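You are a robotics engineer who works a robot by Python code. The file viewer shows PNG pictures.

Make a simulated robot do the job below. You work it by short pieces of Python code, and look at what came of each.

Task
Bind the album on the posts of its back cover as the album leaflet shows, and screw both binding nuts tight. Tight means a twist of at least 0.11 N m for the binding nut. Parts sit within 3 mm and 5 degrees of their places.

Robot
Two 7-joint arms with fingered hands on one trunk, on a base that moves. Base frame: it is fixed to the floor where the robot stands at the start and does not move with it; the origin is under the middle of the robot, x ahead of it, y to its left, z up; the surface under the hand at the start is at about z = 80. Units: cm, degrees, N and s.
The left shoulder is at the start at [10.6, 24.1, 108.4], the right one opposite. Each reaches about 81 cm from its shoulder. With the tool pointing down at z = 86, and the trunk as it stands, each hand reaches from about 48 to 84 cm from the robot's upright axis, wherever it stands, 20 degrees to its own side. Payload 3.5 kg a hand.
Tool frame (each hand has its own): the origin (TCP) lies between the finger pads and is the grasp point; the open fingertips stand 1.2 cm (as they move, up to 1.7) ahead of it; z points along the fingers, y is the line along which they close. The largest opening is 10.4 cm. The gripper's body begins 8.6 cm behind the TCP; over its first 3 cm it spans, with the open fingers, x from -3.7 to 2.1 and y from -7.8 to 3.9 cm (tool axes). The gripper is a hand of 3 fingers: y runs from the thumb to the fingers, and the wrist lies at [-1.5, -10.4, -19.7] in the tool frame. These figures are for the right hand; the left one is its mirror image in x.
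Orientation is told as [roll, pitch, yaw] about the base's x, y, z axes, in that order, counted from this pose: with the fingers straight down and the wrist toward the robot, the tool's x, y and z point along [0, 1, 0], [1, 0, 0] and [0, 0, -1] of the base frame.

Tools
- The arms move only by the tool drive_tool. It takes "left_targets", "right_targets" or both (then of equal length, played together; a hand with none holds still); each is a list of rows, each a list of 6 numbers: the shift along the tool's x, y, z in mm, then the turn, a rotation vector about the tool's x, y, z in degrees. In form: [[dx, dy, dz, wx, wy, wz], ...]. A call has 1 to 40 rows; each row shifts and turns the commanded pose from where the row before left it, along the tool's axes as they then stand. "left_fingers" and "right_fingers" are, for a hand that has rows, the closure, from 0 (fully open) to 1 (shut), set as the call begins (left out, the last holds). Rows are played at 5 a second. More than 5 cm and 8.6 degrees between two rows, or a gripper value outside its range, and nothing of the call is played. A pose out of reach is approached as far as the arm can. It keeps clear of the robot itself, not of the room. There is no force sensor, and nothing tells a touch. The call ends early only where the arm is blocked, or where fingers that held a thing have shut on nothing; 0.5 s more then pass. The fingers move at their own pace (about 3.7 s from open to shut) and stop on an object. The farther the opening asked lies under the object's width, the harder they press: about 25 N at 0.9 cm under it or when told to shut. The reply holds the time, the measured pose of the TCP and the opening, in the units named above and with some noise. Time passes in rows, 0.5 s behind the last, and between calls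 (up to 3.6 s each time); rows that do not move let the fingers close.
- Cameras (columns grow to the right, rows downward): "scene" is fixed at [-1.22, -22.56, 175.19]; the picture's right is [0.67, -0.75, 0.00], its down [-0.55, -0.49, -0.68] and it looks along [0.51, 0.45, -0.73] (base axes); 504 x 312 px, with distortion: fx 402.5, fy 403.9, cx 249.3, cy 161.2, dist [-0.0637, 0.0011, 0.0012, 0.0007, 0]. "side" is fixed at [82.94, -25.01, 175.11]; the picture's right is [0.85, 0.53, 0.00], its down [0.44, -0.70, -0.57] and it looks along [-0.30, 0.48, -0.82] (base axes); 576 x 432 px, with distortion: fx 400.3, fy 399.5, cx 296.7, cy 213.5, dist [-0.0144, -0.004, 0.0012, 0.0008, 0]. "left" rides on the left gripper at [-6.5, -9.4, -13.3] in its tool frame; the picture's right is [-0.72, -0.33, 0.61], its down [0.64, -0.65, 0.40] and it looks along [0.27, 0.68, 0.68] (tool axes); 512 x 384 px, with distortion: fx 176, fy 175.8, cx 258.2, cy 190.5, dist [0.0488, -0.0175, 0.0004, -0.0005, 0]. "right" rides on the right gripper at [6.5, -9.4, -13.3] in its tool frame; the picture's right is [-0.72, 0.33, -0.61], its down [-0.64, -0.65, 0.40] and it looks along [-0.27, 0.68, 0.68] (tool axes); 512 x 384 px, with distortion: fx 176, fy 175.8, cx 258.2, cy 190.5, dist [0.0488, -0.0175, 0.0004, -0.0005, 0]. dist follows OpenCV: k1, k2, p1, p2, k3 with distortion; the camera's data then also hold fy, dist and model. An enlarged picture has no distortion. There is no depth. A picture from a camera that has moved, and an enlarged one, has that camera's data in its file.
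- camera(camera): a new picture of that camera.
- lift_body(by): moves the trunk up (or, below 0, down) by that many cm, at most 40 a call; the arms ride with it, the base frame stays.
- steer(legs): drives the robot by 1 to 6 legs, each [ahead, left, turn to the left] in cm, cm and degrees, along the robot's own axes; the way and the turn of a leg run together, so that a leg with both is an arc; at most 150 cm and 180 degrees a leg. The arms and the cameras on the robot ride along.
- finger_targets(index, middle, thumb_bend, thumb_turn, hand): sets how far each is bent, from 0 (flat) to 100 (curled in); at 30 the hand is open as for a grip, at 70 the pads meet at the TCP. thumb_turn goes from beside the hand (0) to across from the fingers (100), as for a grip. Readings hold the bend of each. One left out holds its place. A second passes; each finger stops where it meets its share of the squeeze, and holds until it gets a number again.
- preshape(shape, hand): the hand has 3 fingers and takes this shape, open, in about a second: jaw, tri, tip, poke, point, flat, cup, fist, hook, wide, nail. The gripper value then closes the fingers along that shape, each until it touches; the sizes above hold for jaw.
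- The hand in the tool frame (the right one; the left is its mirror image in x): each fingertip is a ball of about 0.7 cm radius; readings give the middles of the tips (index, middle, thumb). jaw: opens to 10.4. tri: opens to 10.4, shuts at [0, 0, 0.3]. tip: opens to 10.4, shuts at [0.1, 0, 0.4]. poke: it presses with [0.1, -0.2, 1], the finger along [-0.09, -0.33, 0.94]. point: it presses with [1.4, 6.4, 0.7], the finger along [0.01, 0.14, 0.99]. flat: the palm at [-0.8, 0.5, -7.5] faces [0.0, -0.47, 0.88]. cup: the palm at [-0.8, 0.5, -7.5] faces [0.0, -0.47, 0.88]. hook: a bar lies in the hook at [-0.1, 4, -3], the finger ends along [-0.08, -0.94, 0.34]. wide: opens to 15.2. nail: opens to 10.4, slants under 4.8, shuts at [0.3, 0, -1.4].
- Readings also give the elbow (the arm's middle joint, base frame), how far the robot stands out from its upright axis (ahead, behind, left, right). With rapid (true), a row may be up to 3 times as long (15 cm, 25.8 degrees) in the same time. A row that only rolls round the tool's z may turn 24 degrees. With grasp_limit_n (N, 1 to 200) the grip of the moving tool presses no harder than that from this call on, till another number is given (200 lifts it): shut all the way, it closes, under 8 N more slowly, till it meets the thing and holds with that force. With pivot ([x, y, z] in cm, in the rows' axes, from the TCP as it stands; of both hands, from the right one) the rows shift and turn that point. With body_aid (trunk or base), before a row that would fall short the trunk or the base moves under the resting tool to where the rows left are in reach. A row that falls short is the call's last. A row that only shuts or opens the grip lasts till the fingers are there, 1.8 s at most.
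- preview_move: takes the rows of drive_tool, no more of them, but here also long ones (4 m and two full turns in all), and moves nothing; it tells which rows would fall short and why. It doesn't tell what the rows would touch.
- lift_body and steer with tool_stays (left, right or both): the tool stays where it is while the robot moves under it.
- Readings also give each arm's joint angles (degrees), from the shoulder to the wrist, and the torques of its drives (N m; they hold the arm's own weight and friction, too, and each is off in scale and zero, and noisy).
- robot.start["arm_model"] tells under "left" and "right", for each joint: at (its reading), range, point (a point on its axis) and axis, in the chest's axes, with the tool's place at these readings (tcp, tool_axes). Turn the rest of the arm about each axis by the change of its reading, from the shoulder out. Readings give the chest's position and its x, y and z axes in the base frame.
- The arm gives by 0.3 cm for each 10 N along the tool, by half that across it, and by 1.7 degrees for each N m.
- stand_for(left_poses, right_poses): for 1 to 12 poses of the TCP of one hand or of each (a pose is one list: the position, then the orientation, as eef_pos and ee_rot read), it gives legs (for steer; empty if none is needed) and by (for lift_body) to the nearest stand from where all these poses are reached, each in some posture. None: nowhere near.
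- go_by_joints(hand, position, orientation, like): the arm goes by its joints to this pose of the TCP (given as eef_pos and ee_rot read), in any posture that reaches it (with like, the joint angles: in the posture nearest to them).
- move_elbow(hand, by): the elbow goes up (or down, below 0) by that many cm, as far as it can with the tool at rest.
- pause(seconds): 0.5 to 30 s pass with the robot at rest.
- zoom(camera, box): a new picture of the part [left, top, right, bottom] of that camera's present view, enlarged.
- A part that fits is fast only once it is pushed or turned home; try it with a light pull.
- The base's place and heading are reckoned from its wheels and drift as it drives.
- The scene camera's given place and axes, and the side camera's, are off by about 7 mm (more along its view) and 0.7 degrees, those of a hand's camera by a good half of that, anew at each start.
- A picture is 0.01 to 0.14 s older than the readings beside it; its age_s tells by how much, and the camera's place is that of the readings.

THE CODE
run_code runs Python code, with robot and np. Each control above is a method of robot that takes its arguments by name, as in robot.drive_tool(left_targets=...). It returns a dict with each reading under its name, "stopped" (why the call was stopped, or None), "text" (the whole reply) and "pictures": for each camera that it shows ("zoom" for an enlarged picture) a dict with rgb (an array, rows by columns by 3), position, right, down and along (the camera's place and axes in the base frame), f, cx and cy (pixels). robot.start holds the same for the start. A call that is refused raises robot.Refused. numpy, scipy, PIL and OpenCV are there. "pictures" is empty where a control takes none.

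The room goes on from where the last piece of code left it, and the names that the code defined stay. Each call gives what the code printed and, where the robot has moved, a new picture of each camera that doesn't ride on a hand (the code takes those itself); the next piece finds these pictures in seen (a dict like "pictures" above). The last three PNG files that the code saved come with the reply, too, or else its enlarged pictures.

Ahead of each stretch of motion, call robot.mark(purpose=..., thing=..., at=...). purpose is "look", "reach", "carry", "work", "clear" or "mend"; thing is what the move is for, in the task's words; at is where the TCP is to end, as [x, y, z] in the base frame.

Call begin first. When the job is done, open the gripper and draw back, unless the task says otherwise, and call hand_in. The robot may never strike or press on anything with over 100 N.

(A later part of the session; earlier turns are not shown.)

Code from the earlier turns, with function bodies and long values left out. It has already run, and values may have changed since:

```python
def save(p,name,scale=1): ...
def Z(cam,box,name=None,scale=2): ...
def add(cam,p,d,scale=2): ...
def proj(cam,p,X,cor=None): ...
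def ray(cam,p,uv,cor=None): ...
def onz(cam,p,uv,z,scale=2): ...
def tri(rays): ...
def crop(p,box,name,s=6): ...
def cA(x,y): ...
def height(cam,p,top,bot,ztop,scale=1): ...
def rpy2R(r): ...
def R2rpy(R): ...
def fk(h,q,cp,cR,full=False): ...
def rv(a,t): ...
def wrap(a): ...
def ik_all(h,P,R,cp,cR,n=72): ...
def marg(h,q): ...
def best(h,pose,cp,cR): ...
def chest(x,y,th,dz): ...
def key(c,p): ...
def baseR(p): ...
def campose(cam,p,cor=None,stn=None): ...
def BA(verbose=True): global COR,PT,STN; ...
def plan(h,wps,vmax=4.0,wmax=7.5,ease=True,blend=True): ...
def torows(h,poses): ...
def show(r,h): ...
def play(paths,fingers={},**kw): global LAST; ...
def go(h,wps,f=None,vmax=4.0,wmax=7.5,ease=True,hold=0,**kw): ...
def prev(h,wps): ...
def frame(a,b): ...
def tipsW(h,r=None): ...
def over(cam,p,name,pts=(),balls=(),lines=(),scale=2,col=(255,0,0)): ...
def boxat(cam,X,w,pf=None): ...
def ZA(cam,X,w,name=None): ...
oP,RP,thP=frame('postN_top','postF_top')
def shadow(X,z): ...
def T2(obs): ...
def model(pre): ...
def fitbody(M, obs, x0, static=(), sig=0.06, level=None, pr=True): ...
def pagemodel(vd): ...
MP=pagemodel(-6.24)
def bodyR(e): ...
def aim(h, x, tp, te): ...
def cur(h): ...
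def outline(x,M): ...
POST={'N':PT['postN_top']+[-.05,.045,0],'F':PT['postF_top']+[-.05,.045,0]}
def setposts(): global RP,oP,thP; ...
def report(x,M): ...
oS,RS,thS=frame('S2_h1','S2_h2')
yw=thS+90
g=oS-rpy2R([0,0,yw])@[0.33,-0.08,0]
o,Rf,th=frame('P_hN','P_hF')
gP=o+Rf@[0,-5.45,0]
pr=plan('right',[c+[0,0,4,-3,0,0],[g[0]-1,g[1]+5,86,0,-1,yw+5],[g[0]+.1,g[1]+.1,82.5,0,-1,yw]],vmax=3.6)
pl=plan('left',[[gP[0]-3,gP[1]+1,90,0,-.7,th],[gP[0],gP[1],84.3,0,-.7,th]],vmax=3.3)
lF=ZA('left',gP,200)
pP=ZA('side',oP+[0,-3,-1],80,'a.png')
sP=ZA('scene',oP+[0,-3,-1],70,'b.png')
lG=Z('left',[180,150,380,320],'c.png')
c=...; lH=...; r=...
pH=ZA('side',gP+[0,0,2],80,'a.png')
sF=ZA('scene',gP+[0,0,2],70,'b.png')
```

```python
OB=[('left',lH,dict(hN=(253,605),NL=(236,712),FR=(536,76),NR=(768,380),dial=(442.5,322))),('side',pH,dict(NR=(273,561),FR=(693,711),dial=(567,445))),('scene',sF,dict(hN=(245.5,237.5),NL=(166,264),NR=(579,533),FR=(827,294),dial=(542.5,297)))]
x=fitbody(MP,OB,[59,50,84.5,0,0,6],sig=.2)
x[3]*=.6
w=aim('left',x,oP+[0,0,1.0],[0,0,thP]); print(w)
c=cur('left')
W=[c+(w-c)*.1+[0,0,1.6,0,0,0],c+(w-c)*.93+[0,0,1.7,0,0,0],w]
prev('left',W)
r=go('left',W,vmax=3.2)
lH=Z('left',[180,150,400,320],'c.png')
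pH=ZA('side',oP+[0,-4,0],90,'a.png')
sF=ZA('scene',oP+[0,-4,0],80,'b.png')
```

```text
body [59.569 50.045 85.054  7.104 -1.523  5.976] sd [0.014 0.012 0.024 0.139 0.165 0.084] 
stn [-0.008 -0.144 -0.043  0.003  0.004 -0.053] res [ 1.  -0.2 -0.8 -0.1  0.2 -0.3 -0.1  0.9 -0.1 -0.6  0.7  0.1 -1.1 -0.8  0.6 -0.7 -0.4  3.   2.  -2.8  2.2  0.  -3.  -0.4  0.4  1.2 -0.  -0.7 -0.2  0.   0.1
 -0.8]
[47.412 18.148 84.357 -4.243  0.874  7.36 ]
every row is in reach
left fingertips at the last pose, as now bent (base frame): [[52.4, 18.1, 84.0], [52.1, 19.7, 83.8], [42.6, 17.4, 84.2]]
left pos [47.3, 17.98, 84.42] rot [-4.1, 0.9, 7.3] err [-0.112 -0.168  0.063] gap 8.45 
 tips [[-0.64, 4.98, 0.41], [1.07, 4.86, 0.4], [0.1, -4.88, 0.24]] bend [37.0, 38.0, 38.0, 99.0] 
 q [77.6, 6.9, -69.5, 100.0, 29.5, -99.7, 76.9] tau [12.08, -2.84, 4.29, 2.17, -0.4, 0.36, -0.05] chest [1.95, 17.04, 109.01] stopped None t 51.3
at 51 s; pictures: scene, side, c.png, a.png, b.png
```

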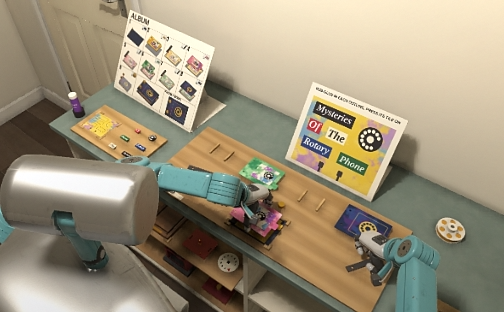

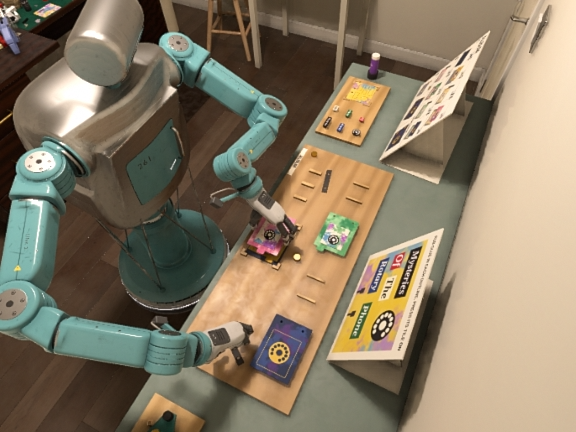

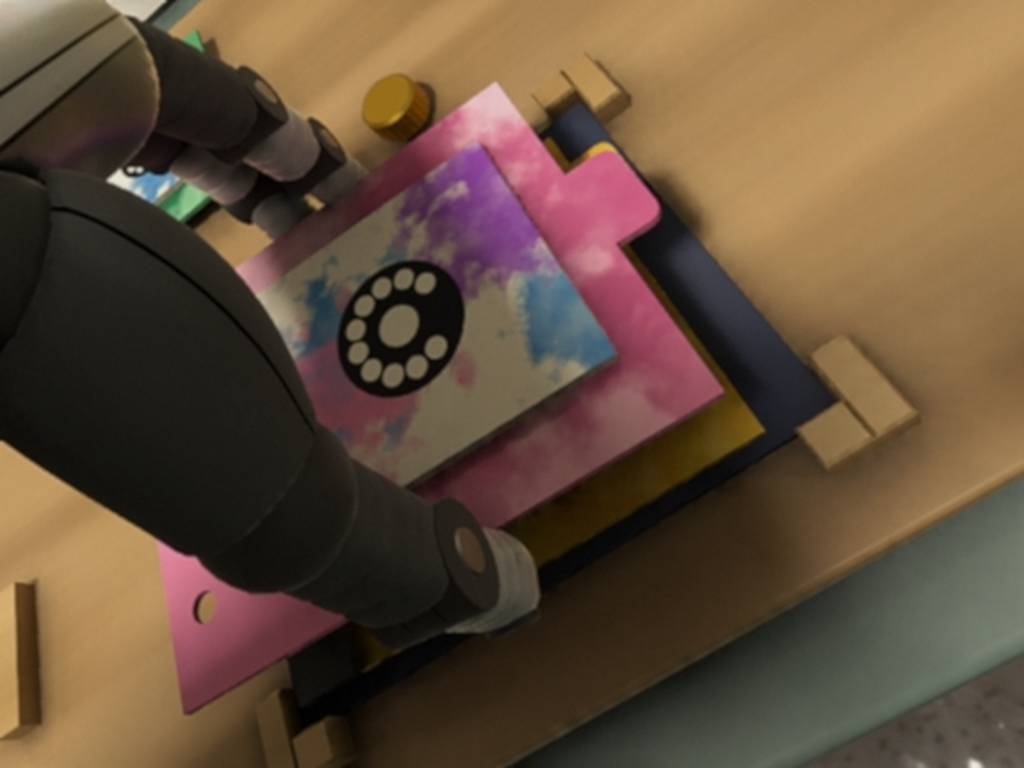

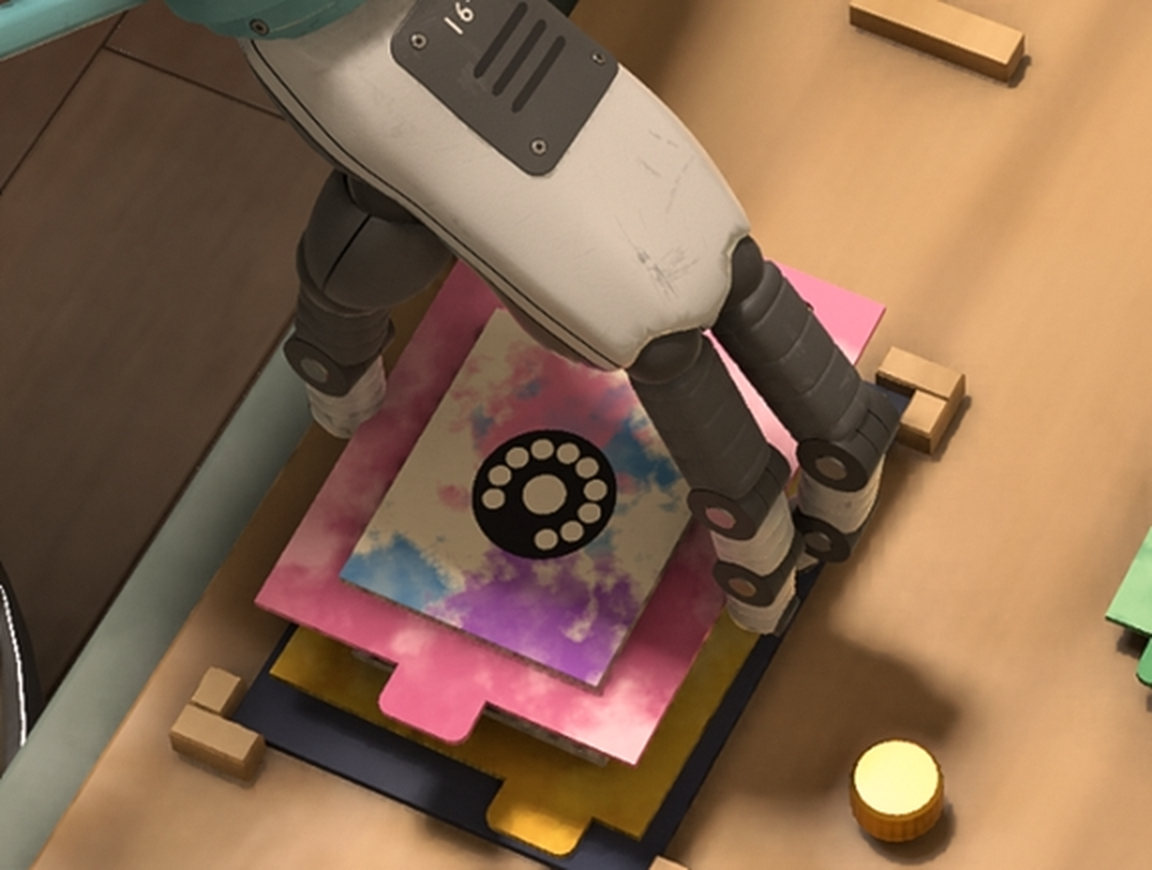

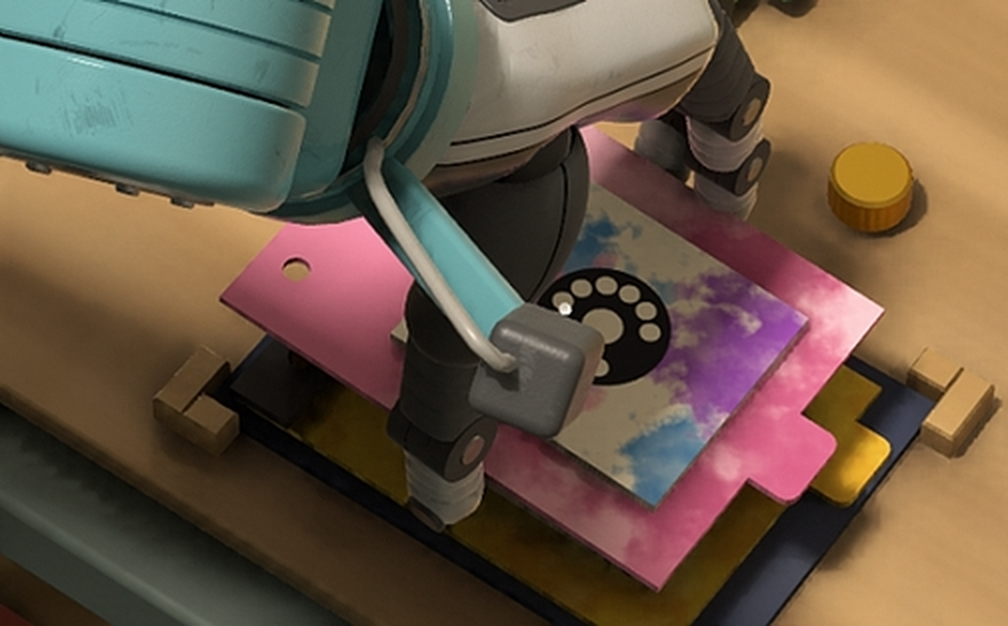

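```python
OB=[('left',lH,dict(hN=(204.5,607),NL=(185,713),FR=(496,81),NR=(726,392),dial=(399,326))),('side',pH,dict(NR=(254,601),FR=(637,762),FL=(887,306),dial=(544,494))),('scene',sF,dict(hN=(296.5,268.5),NL=(219,298),NR=(657,586),FR=(885,309)))]
x=fitbody(MP,OB[1:],np.r_[oP,0,0,6],sig=.2); report(x,MP)
x=fitbody(MP,OB,np.r_[oP,0,0,6],[('left',lH,dict(nut1_top=(387,101)))],sig=.2); report(x,MP)
print(aim('left',x,oP+[0,0,.5],[1,0,thP]),cur('left'))
```

```text
body [46.809 23.557 84.833  3.665 -0.012  6.295] sd [0.012 0.009 0.02  0.13  0.228 0.088] 
stn [0. 0. 0. 0. 0. 0.] res [ 1.9 -0.  -3.4  1.5 -1.3  0.1  1.9 -0.3 -1.   1.4  0.1 -1.4  1.2 -0.1 -1.3 -1.4  0.   0.   0.   0.   0.   0. ]
N hole-post [-0.068  0.073  1.128]
F hole-post [-0.062  0.034  1.137]
body [46.814 23.549 84.862  3.771 -0.071  6.264] sd [0.01  0.008 0.018 0.114 0.164 0.064] 
stn [ 0.152 -0.059 -0.059 -0.05  -0.097  0.022] res [ 1.2 -0.3  0.6  1.3  0.5  0.4 -1.3  0.1  0.1  0.2  1.7  0.1 -3.7  1.6 -1.3 -0.5  1.6 -0.4 -0.5  0.6  0.6 -2.3  1.5 -0.  -0.7 -1.5 -1.  -2.7  0.8 -0.3 -0.3
 -0.7 -1.4  0.3]
N hole-post [-0.063  0.066  1.155]
F hole-post [-0.056  0.024  1.17 ]
[47.514 18.09  83.958 -7.013  0.997  7.751] [47.412 18.148 84.357 -4.243  0.874  7.36 ]
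at 51 s; pictures: none, as the robot has not moved
```

```python
P=[aim('left',x,oP+[0,0.0,dz],[rl,0,thP]) for dz,rl in[(0.8,2),(0.45,0.7)]]
r=play({'left':P})
lH=Z('left',[180,150,400,320],'c.png')
pH=ZA('side',oP+[0,-4,0],90,'a.png')
sF=ZA('scene',oP+[0,-4,0],80,'b.png')
```

```text
left pos [47.45, 18.05, 83.98] rot [-7.1, 1.1, 7.8] err [-0.064 -0.038  0.044] gap 8.45 
 tips [[-0.64, 4.98, 0.41], [1.07, 4.86, 0.4], [0.1, -4.88, 0.24]] bend [37.0, 38.0, 38.0, 99.0] 
 q [75.9, 8.2, -68.5, 101.0, 29.0, -97.5, 78.1] tau [12.18, -2.25, 4.47, 2.28, -0.46, 0.38, 0.02] chest [1.95, 17.04, 109.01] stopped None t 52.0
at 52 s; pictures: scene, side, c.png, a.png, b.png
```

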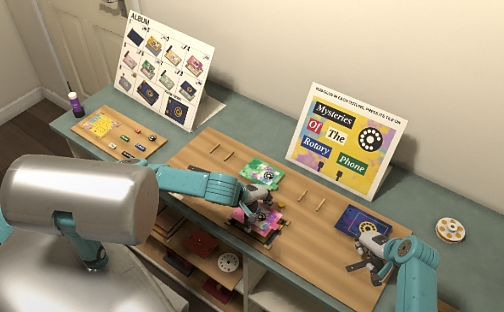

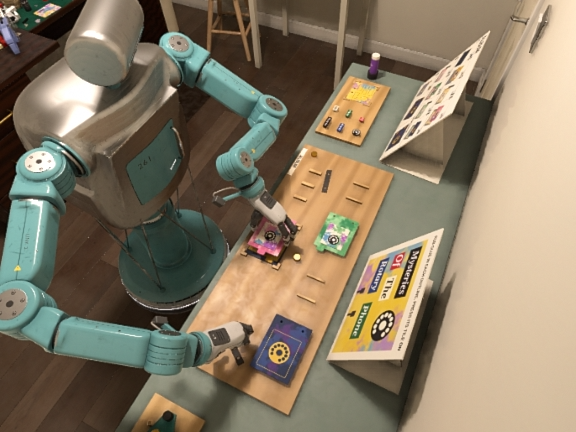

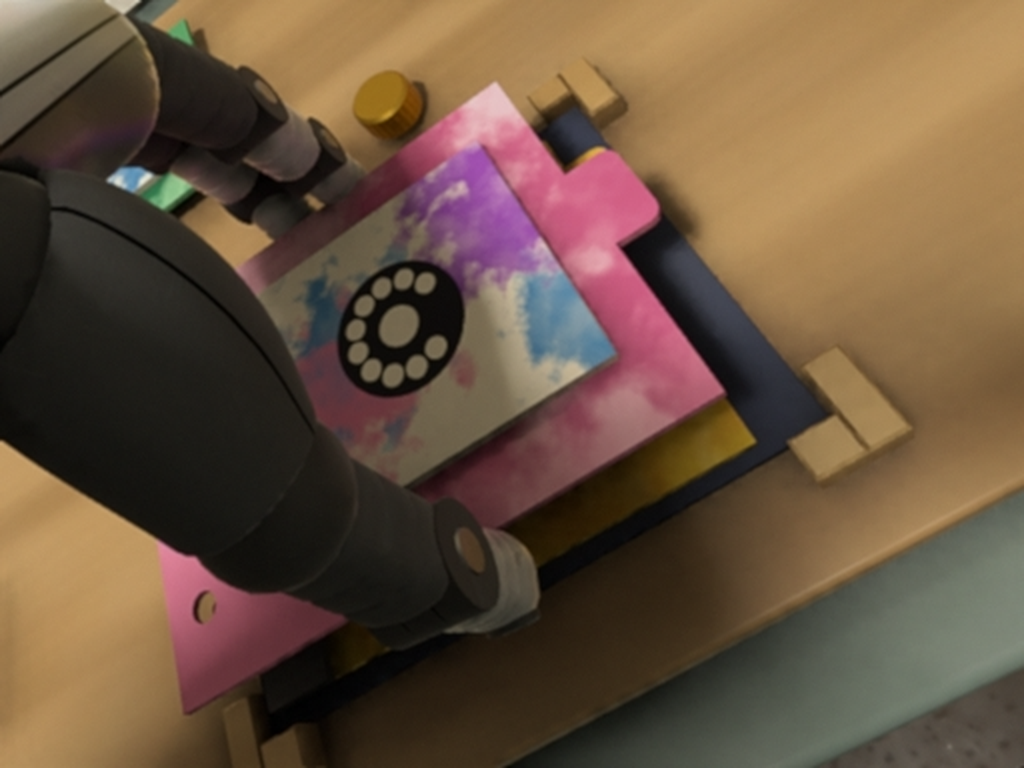

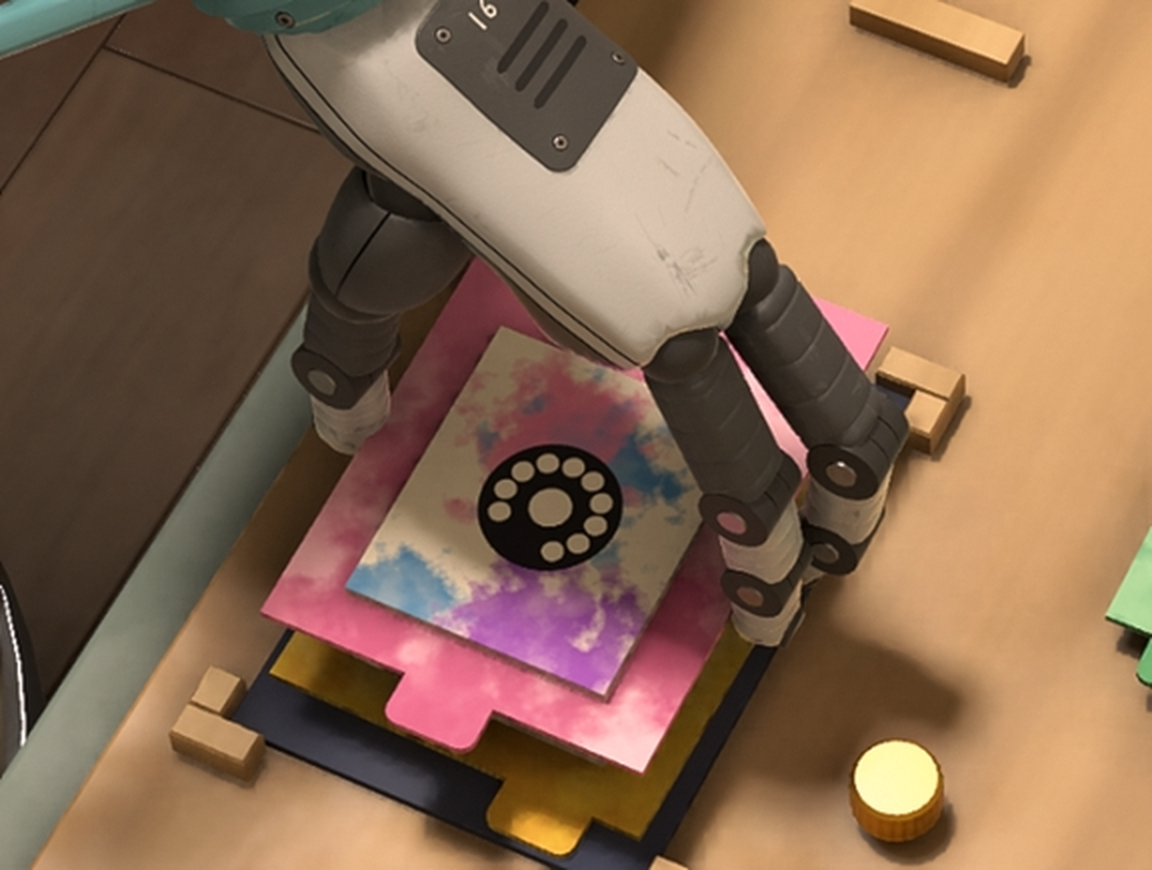

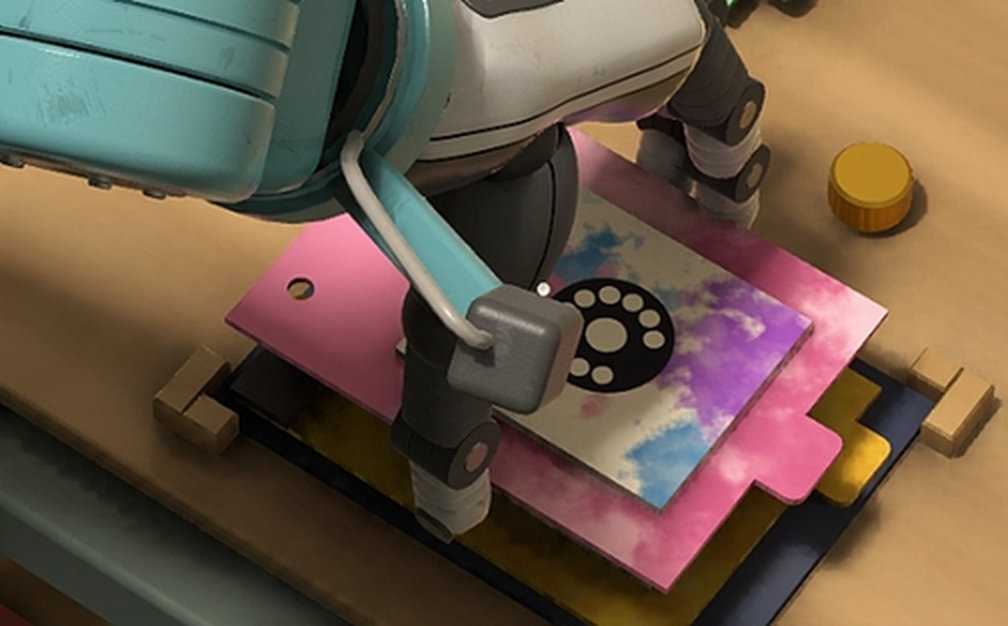

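```python
OB=[('left',lH,dict(hN=(204.5,607),NL=(185,713),FR=(496,81),NR=(726,393),dial=(399,326))),('side',pH,dict(NR=(260,611),FR=(643,771),FL=(890,327),dial=(550,507.5))),('scene',sF,dict(hN=(300.5,288.5),NL=(224,319),NR=(665,589),FR=(888,313),dial=(606.5,334.5)))]
x=fitbody(MP,OB,np.r_[oP,0,0,6],[('left',lH,dict(nut1_top=(379,98)))],sig=.2); report(x,MP)
d=oP-x[:3]
if np.linalg.norm(d[:2])<0.16:
    P=[aim('left',x,oP+[0,0,dz],[0,0,thP]) for dz in(0.35,0.05,-.3,-.6)]
    r=play({'left':P})
    lH=Z('left',[180,150,400,320],'c.png')
    pH=ZA('side',oP+[0,-4,0],90,'a.png')
    sF=ZA('scene',oP+[0,-4,0],80,'b.png')
```

```text
body [46.869 23.523 84.103  0.931  0.179  6.758] sd [0.01  0.008 0.017 0.11  0.16  0.061] 
stn [ 0.14   0.014 -0.069 -0.031 -0.097 -0.005] res [ 1.  -0.4  0.4  1.   0.8  0.9 -1.3  0.2  0.2  0.6  0.5  1.4 -3.   1.6 -2.1  0.5  0.7  0.5 -0.3 -0.1  0.5 -2.4  0.4 -0.5 -0.2 -3.5 -1.7 -0.3 -1.2 -3.4  0.7
  0.1 -0.3 -0.4 -1.4 -0.1]
N hole-post [-0.005  0.017  0.408]
F hole-post [-0.004  0.023  0.398]
left pos [47.43, 18.08, 82.96] rot [-8.3, 1.0, 7.8] err [-0.084  0.014 -0.062] gap 8.46 
 tips [[-0.64, 4.98, 0.41], [1.05, 4.77, 0.35], [-0.05, -4.83, 0.32]] bend [37.0, 38.0, 38.0, 99.0] 
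 q [74.3, 9.2, -68.8, 101.4, 27.9, -95.5, 78.5] tau [11.96, -2.1, 3.97, 2.92, -0.45, 0.3, 0.02] chest [1.95, 17.04, 109.01] stopped None t 53.2
at 53 s; pictures: scene, side, c.png, a.png, b.png
```

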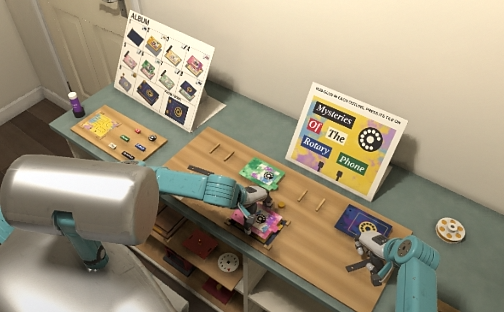

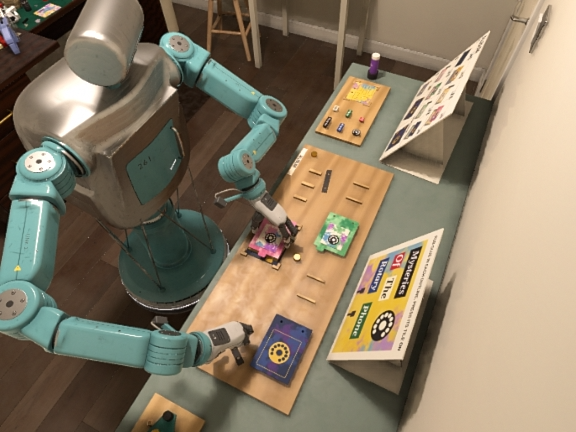

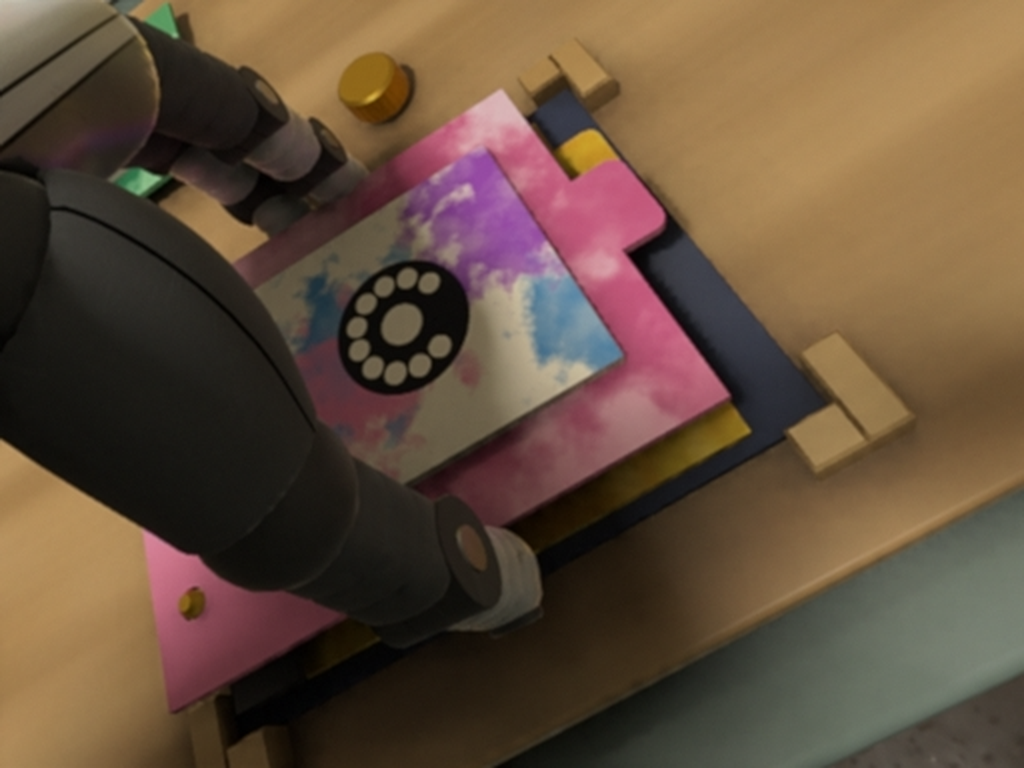

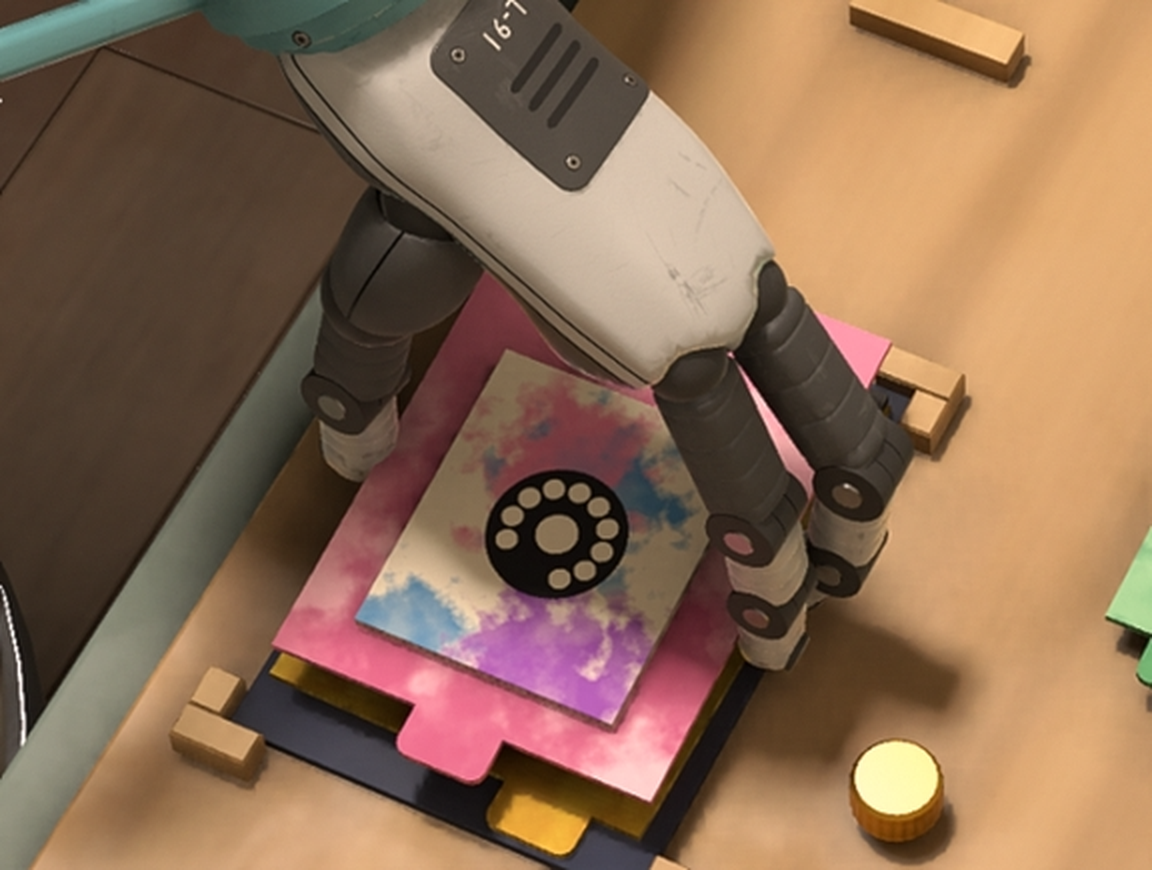

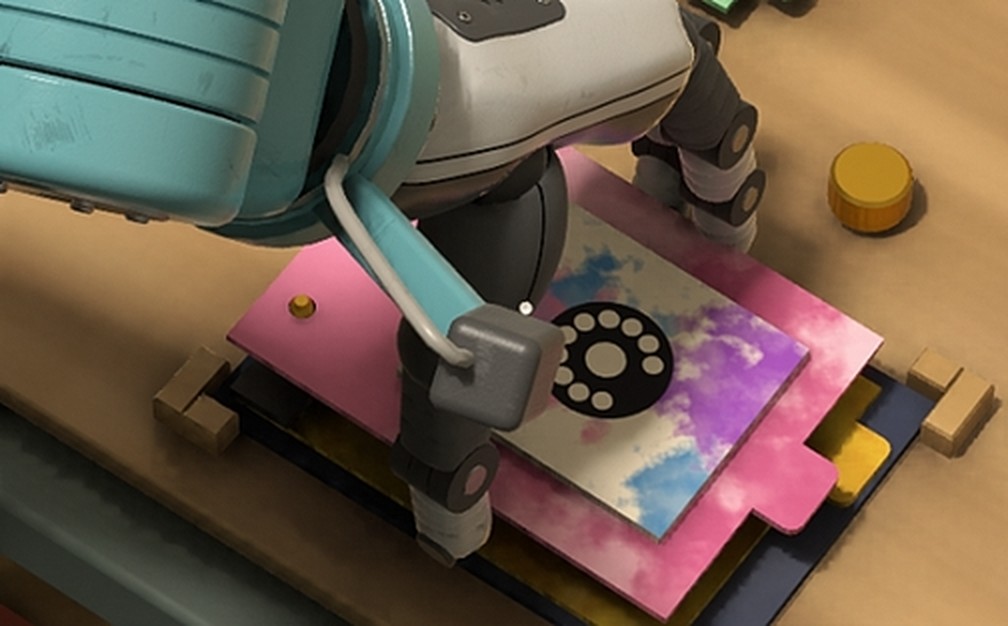

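```python
OB=[('left',lH,dict(NL=(170,713),FR=(502,88),NR=(732,397),dial=(401,325))),('side',pH,dict(NR=(272,645),FR=(650,800),FL=(893,342),dial=(556.5,534))),('scene',sF,dict(NL=(226,336),NR=(665,617),FR=(884,339),dial=(606,358.5)))]
x=fitbody(MP,OB,np.r_[oP,0,0,6],[('left',lH,dict(nut1_top=(365,80)))],sig=.2); report(x,MP)
print(proj('side',pH,POST['F'])*2)
rr=ZA('right',POST['F'],85); over('right',rr,'a.png',[POST['F'],POST['N']])
```

```text
body [46.91  23.547 83.397  3.866 -0.336  7.055] sd [0.01  0.008 0.02  0.126 0.169 0.066] 
stn [ 0.244  0.001 -0.054 -0.016 -0.088 -0.013] res [ 0.8  0.6  0.3  0.8 -1.3  0.5  1.2  0.1  0.2 -0.5 -0.5  0.2 -2.4  0.6  1.   0.   0.9 -2.   0.6  0.8  0.5 -2.  -0.7 -0.1 -1.  -2.8  1.2  0.  -0.3 -0.2 -1.3
 -0.2]
N hole-post [ 0.038  0.026 -0.323]
F hole-post [ 0.035  0.061 -0.282]
[802.843 343.939]
at 53 s; pictures: a.png
```

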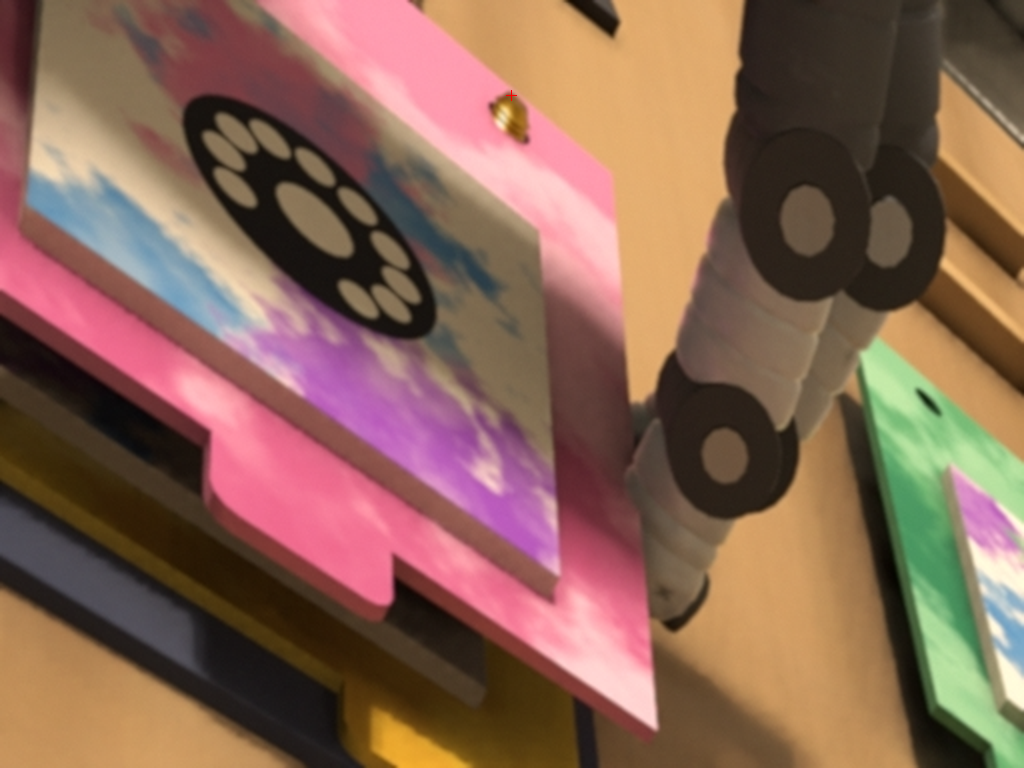

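```python
c=cur('left')
r=play({'left':[c+[-.04,-.04,-.3,-.7,0,-.3],c+[-.05,-.05,-.6,-1.2,0,-.4],c+[-.05,-.05,-.8,-1.5,0,-.4]]})
robot.mark(purpose='clear',thing='pink page',at=[47.5,18.0,86.0])
r=play({'left':[cur('left')]},{'left':0.02})
rr=ZA('right',oP+[0,-4,-1.5],150,'a.png')
sF=ZA('scene',oP+[0,-4,0],80,'b.png')
```

```text
left pos [47.44, 17.94, 82.32] rot [-9.4, 0.7, 7.3] err [-0.024 -0.076  0.098] gap 8.45 
 tips [[-0.64, 4.98, 0.41], [1.05, 4.77, 0.35], [-0.05, -4.83, 0.32]] bend [37.0, 38.0, 38.0, 99.0] 
 q [73.1, 10.0, -68.9, 101.9, 27.1, -93.5, 78.6] tau [10.83, -1.89, 3.01, 2.38, -0.12, 0.22, 0.0] chest [1.94, 17.03, 109.02] stopped None t 54.1
left pos [47.44, 17.96, 82.22] rot [-9.6, 0.8, 7.4] err [-0.024 -0.056 -0.002] gap 9.7 
 tips [[-0.67, 5.57, 0.36], [1.13, 5.8, 0.39], [0.0, -5.88, 0.14]] bend [32.0, 31.0, 34.0, 98.0] 
 q [73.0, 10.1, -69.0, 101.9, 27.1, -93.5, 78.6] tau [11.95, -1.96, 3.75, 2.55, -0.35, 0.15, 0.0] chest [1.95, 17.03, 109.01] stopped None t 59.3
at 59 s; pictures: scene, side, a.png, b.png
```

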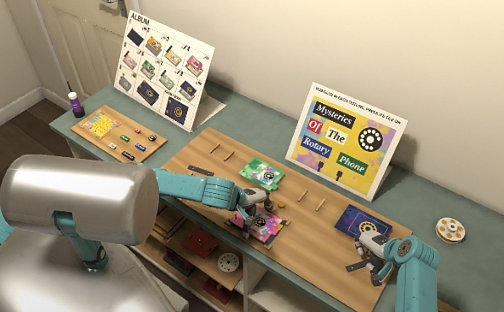

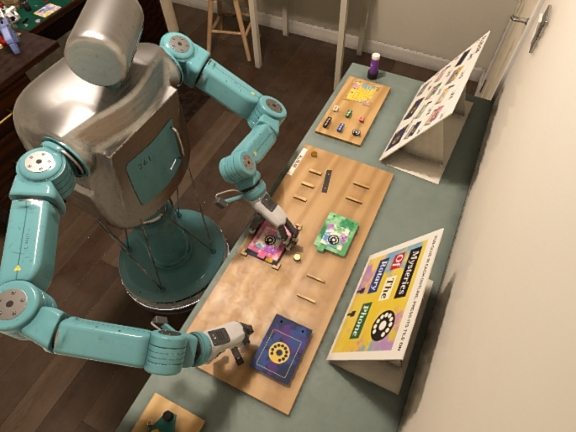

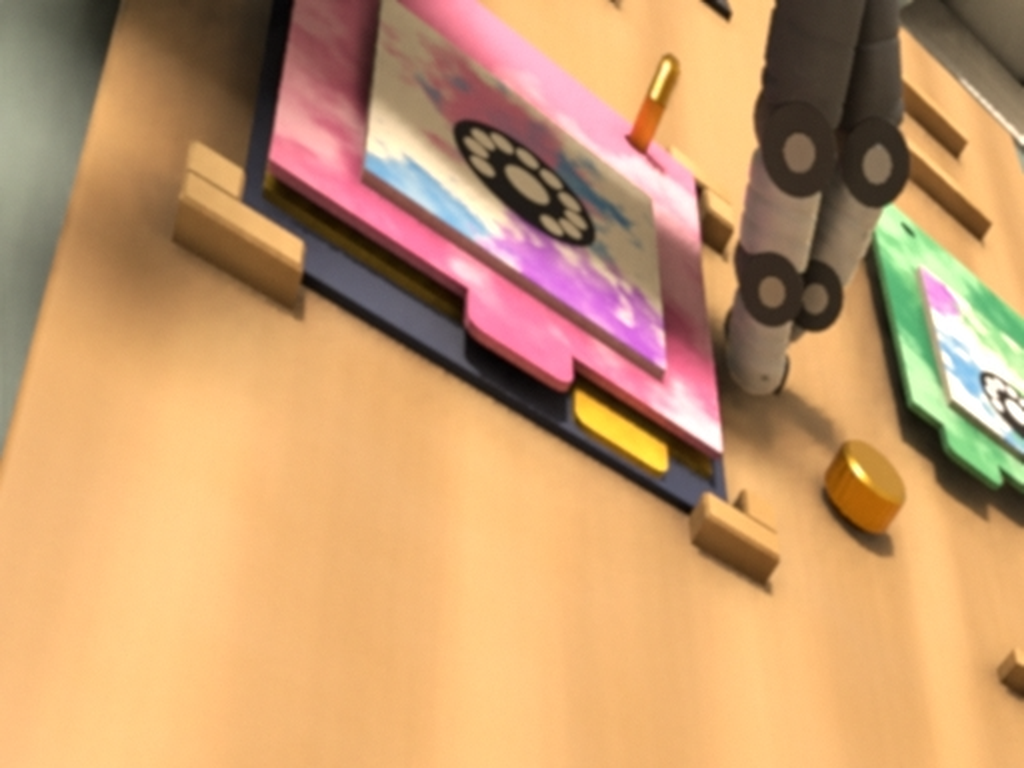

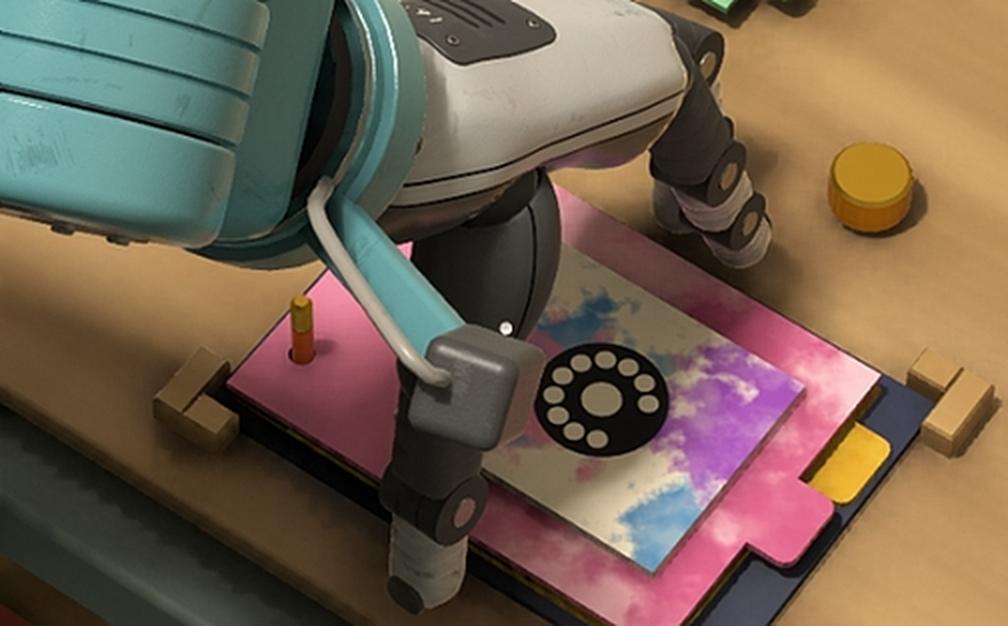

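```python
c=cur('left')
oS,RS,thS=frame('S3_h1','S3_h2'); yw=thS+90; g=oS-rpy2R([0,0,yw])@[-0.3,-0.1,0]; print(oS,yw,g)
r=go('left',[c+[0,0,3.2,3,0,0],[47.7,20.5,86.8,-2,0,9]])
robot.mark(purpose='reach',thing='second spacer strip',at=[float(g[0]),float(g[1]),80.1])
r=robot.preshape(shape='nail',hand='left'); show(r,'left')
r=go('left',[[g[0],g[1]-1.5,85.5,0,-1,yw-1],[g[0]+.05,g[1]+.05,82.3,0,-1,yw]],f=0.75,vmax=2.2)
print(tipsW('left'))
lK=Z('left',[170,160,370,310]); over('left',lK,'c.png',[PT['S3_h1'],PT['S3_h2']],tipsW('left'))
pK=ZA('side',oS,80); over('side',pK,'a.png',[],tipsW('left'))
sK=ZA('scene',oS+[0,0,1],70); over('scene',sK,'b.png',[],tipsW('left'))
```

```text
[49.953 43.984 80.995] 19.195802865411125 [49.948 44.3   80.995]
left pos [47.56, 20.46, 87.0] rot [-2.1, 0.0, 9.2] err [-0.14 -0.04  0.2 ] gap 9.7 
 tips [[-0.67, 5.57, 0.36], [1.13, 5.8, 0.39], [0.0, -5.88, 0.14]] bend [32.0, 31.0, 34.0, 98.0] 
 q [83.1, 9.9, -70.8, 102.1, 34.3, -102.4, 79.0] tau [13.0, -1.85, 4.59, 1.94, -0.33, 0.13, -0.06] chest [1.97, 17.04, 108.99] stopped None t 60.3
left pos [47.56, 20.44, 86.99] rot [-2.1, 0.1, 9.1] err [-0.14 -0.06  0.19] gap 9.79 
 tips [[-0.02, 5.8, 0.21], [0.9, -0.27, -4.53], [0.0, -5.9, 0.18]] bend [31.0, 92.0, 33.0, 97.0] 
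 q [83.0, 9.8, -70.8, 102.1, 34.3, -102.4, 78.9] tau [12.5, -2.29, 4.28, 1.86, -0.39, 0.22, -0.01] chest [1.96, 17.04, 108.99] stopped None t 61.2
left pos [49.73, 44.39, 82.23] rot [0.0, -1.1, 19.1] err [-0.268  0.04  -0.07 ] gap 2.54 
 tips [[-0.15, 2.04, -1.3], [0.85, -0.38, -4.69], [-0.2, -2.05, -1.55]] bend [71.0, 93.0, 50.0, 100.0] 
 q [76.9, 45.0, -68.2, 109.3, 36.7, -85.6, 71.2] tau [11.57, 1.44, 4.53, 1.62, -0.47, 0.3, 0.03] chest [2.09, 17.02, 108.88] stopped None t 64.4
[[51.683 44.907 83.569]
 [49.008 45.039 86.912]
 [47.831 43.521 83.74 ]]
at 64 s; pictures: scene, side, c.png, a.png, b.png
```

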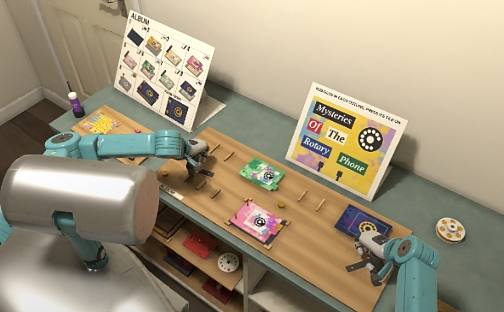

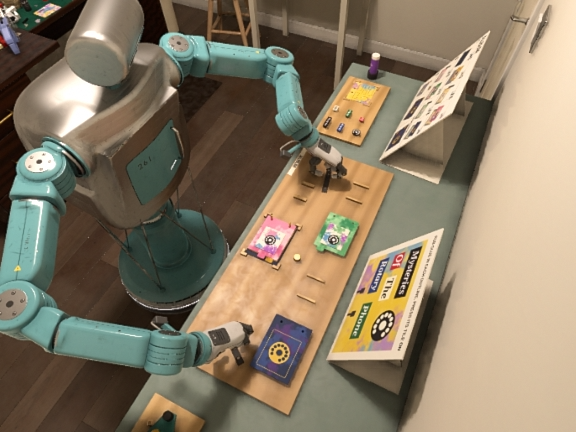

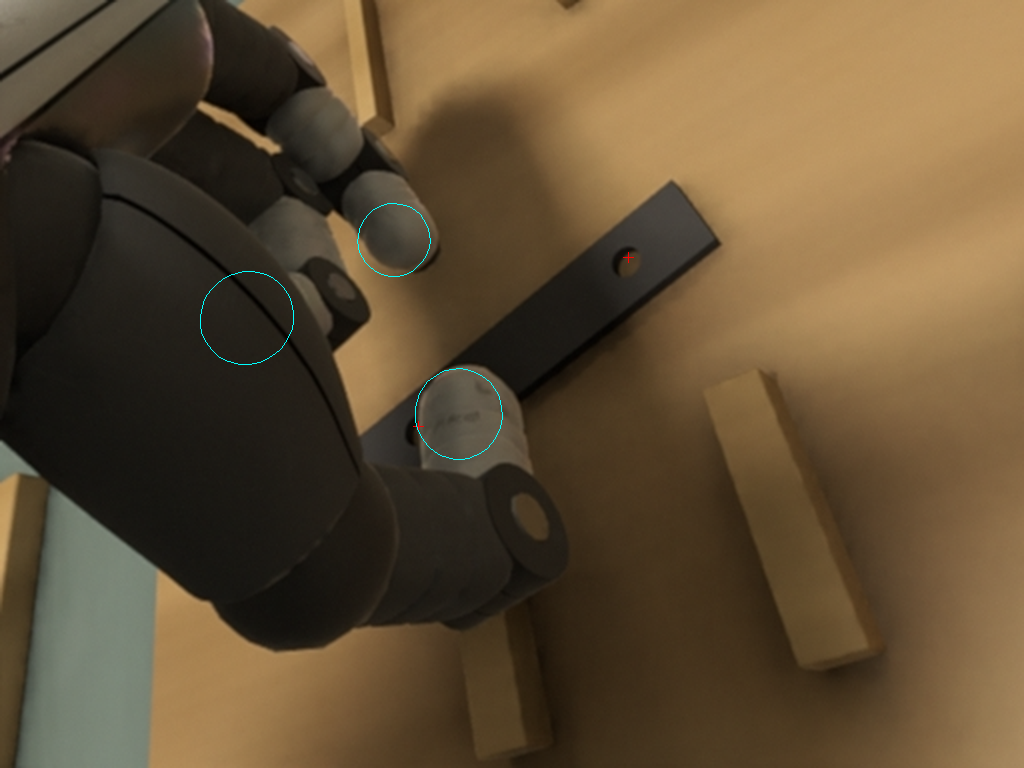

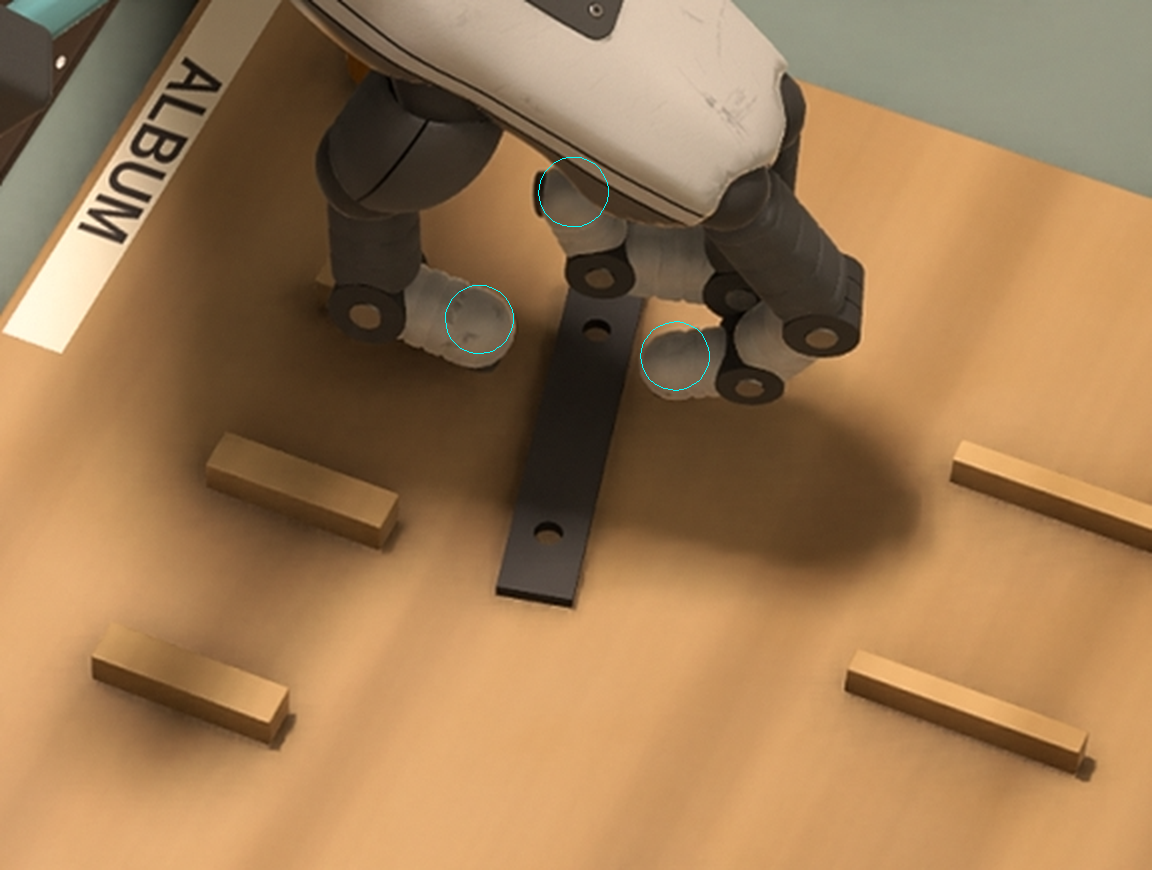

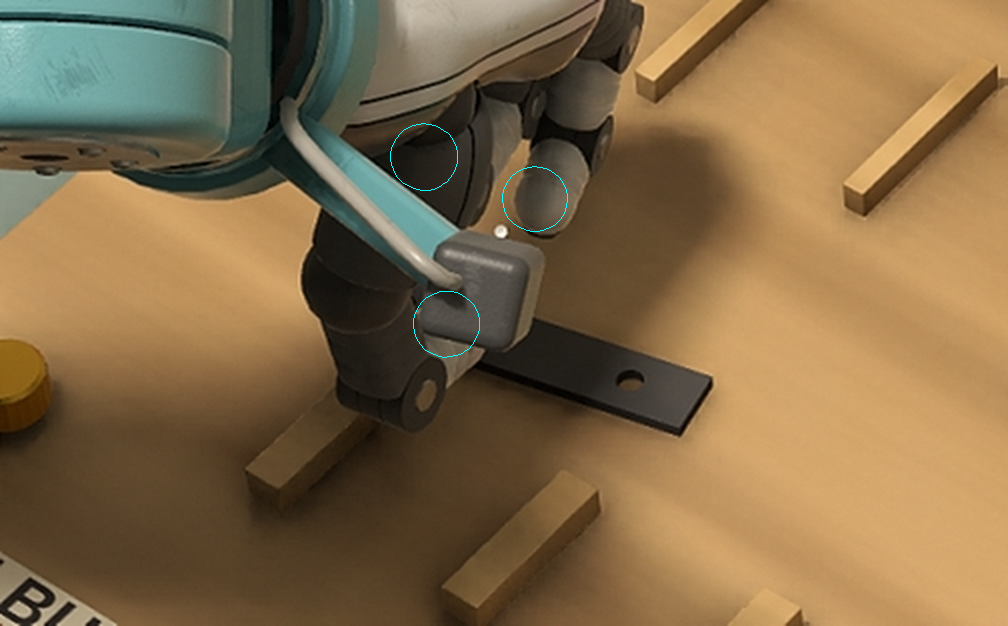

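```python
pP=ZA('side',oP+[0,-3,-1],80,'a.png'); sP=ZA('scene',oP+[0,-3,-1],70,'b.png')
add('left',lK,dict(S3_h2=(626.5,262)))
c=cur('left')
r=go('left',[c+[.22,-.1,-1.2,0,0,0],np.r_[c[0]+.22,c[1]-.1,79.93,0,-1,yw]],vmax=1.1)
print(tipsW('left'))
lK=Z('left',[190,170,330,290]); over('left',lK,'c.png',[PT['S3_h1'],PT['S3_h2']],tipsW('left'))
```

```text
left pos [50.02, 43.97, 80.14] rot [0.0, -1.2, 19.1] err [-0.198 -0.28   0.21 ] gap 2.55 
 tips [[-0.17, 1.97, -1.36], [0.85, -0.38, -4.69], [-0.2, -2.05, -1.55]] bend [71.0, 93.0, 50.0, 100.0] 
 q [74.6, 44.0, -69.1, 107.5, 34.0, -83.3, 71.8] tau [9.86, 0.75, 3.22, 1.42, -0.09, 0.58, 0.01] chest [2.06, 16.98, 108.93] stopped None t 65.7
[[51.91  44.445 81.541]
 [49.29  44.617 84.821]
 [48.118 43.1   81.647]]
at 66 s; pictures: scene, side, a.png, b.png, c.png
```

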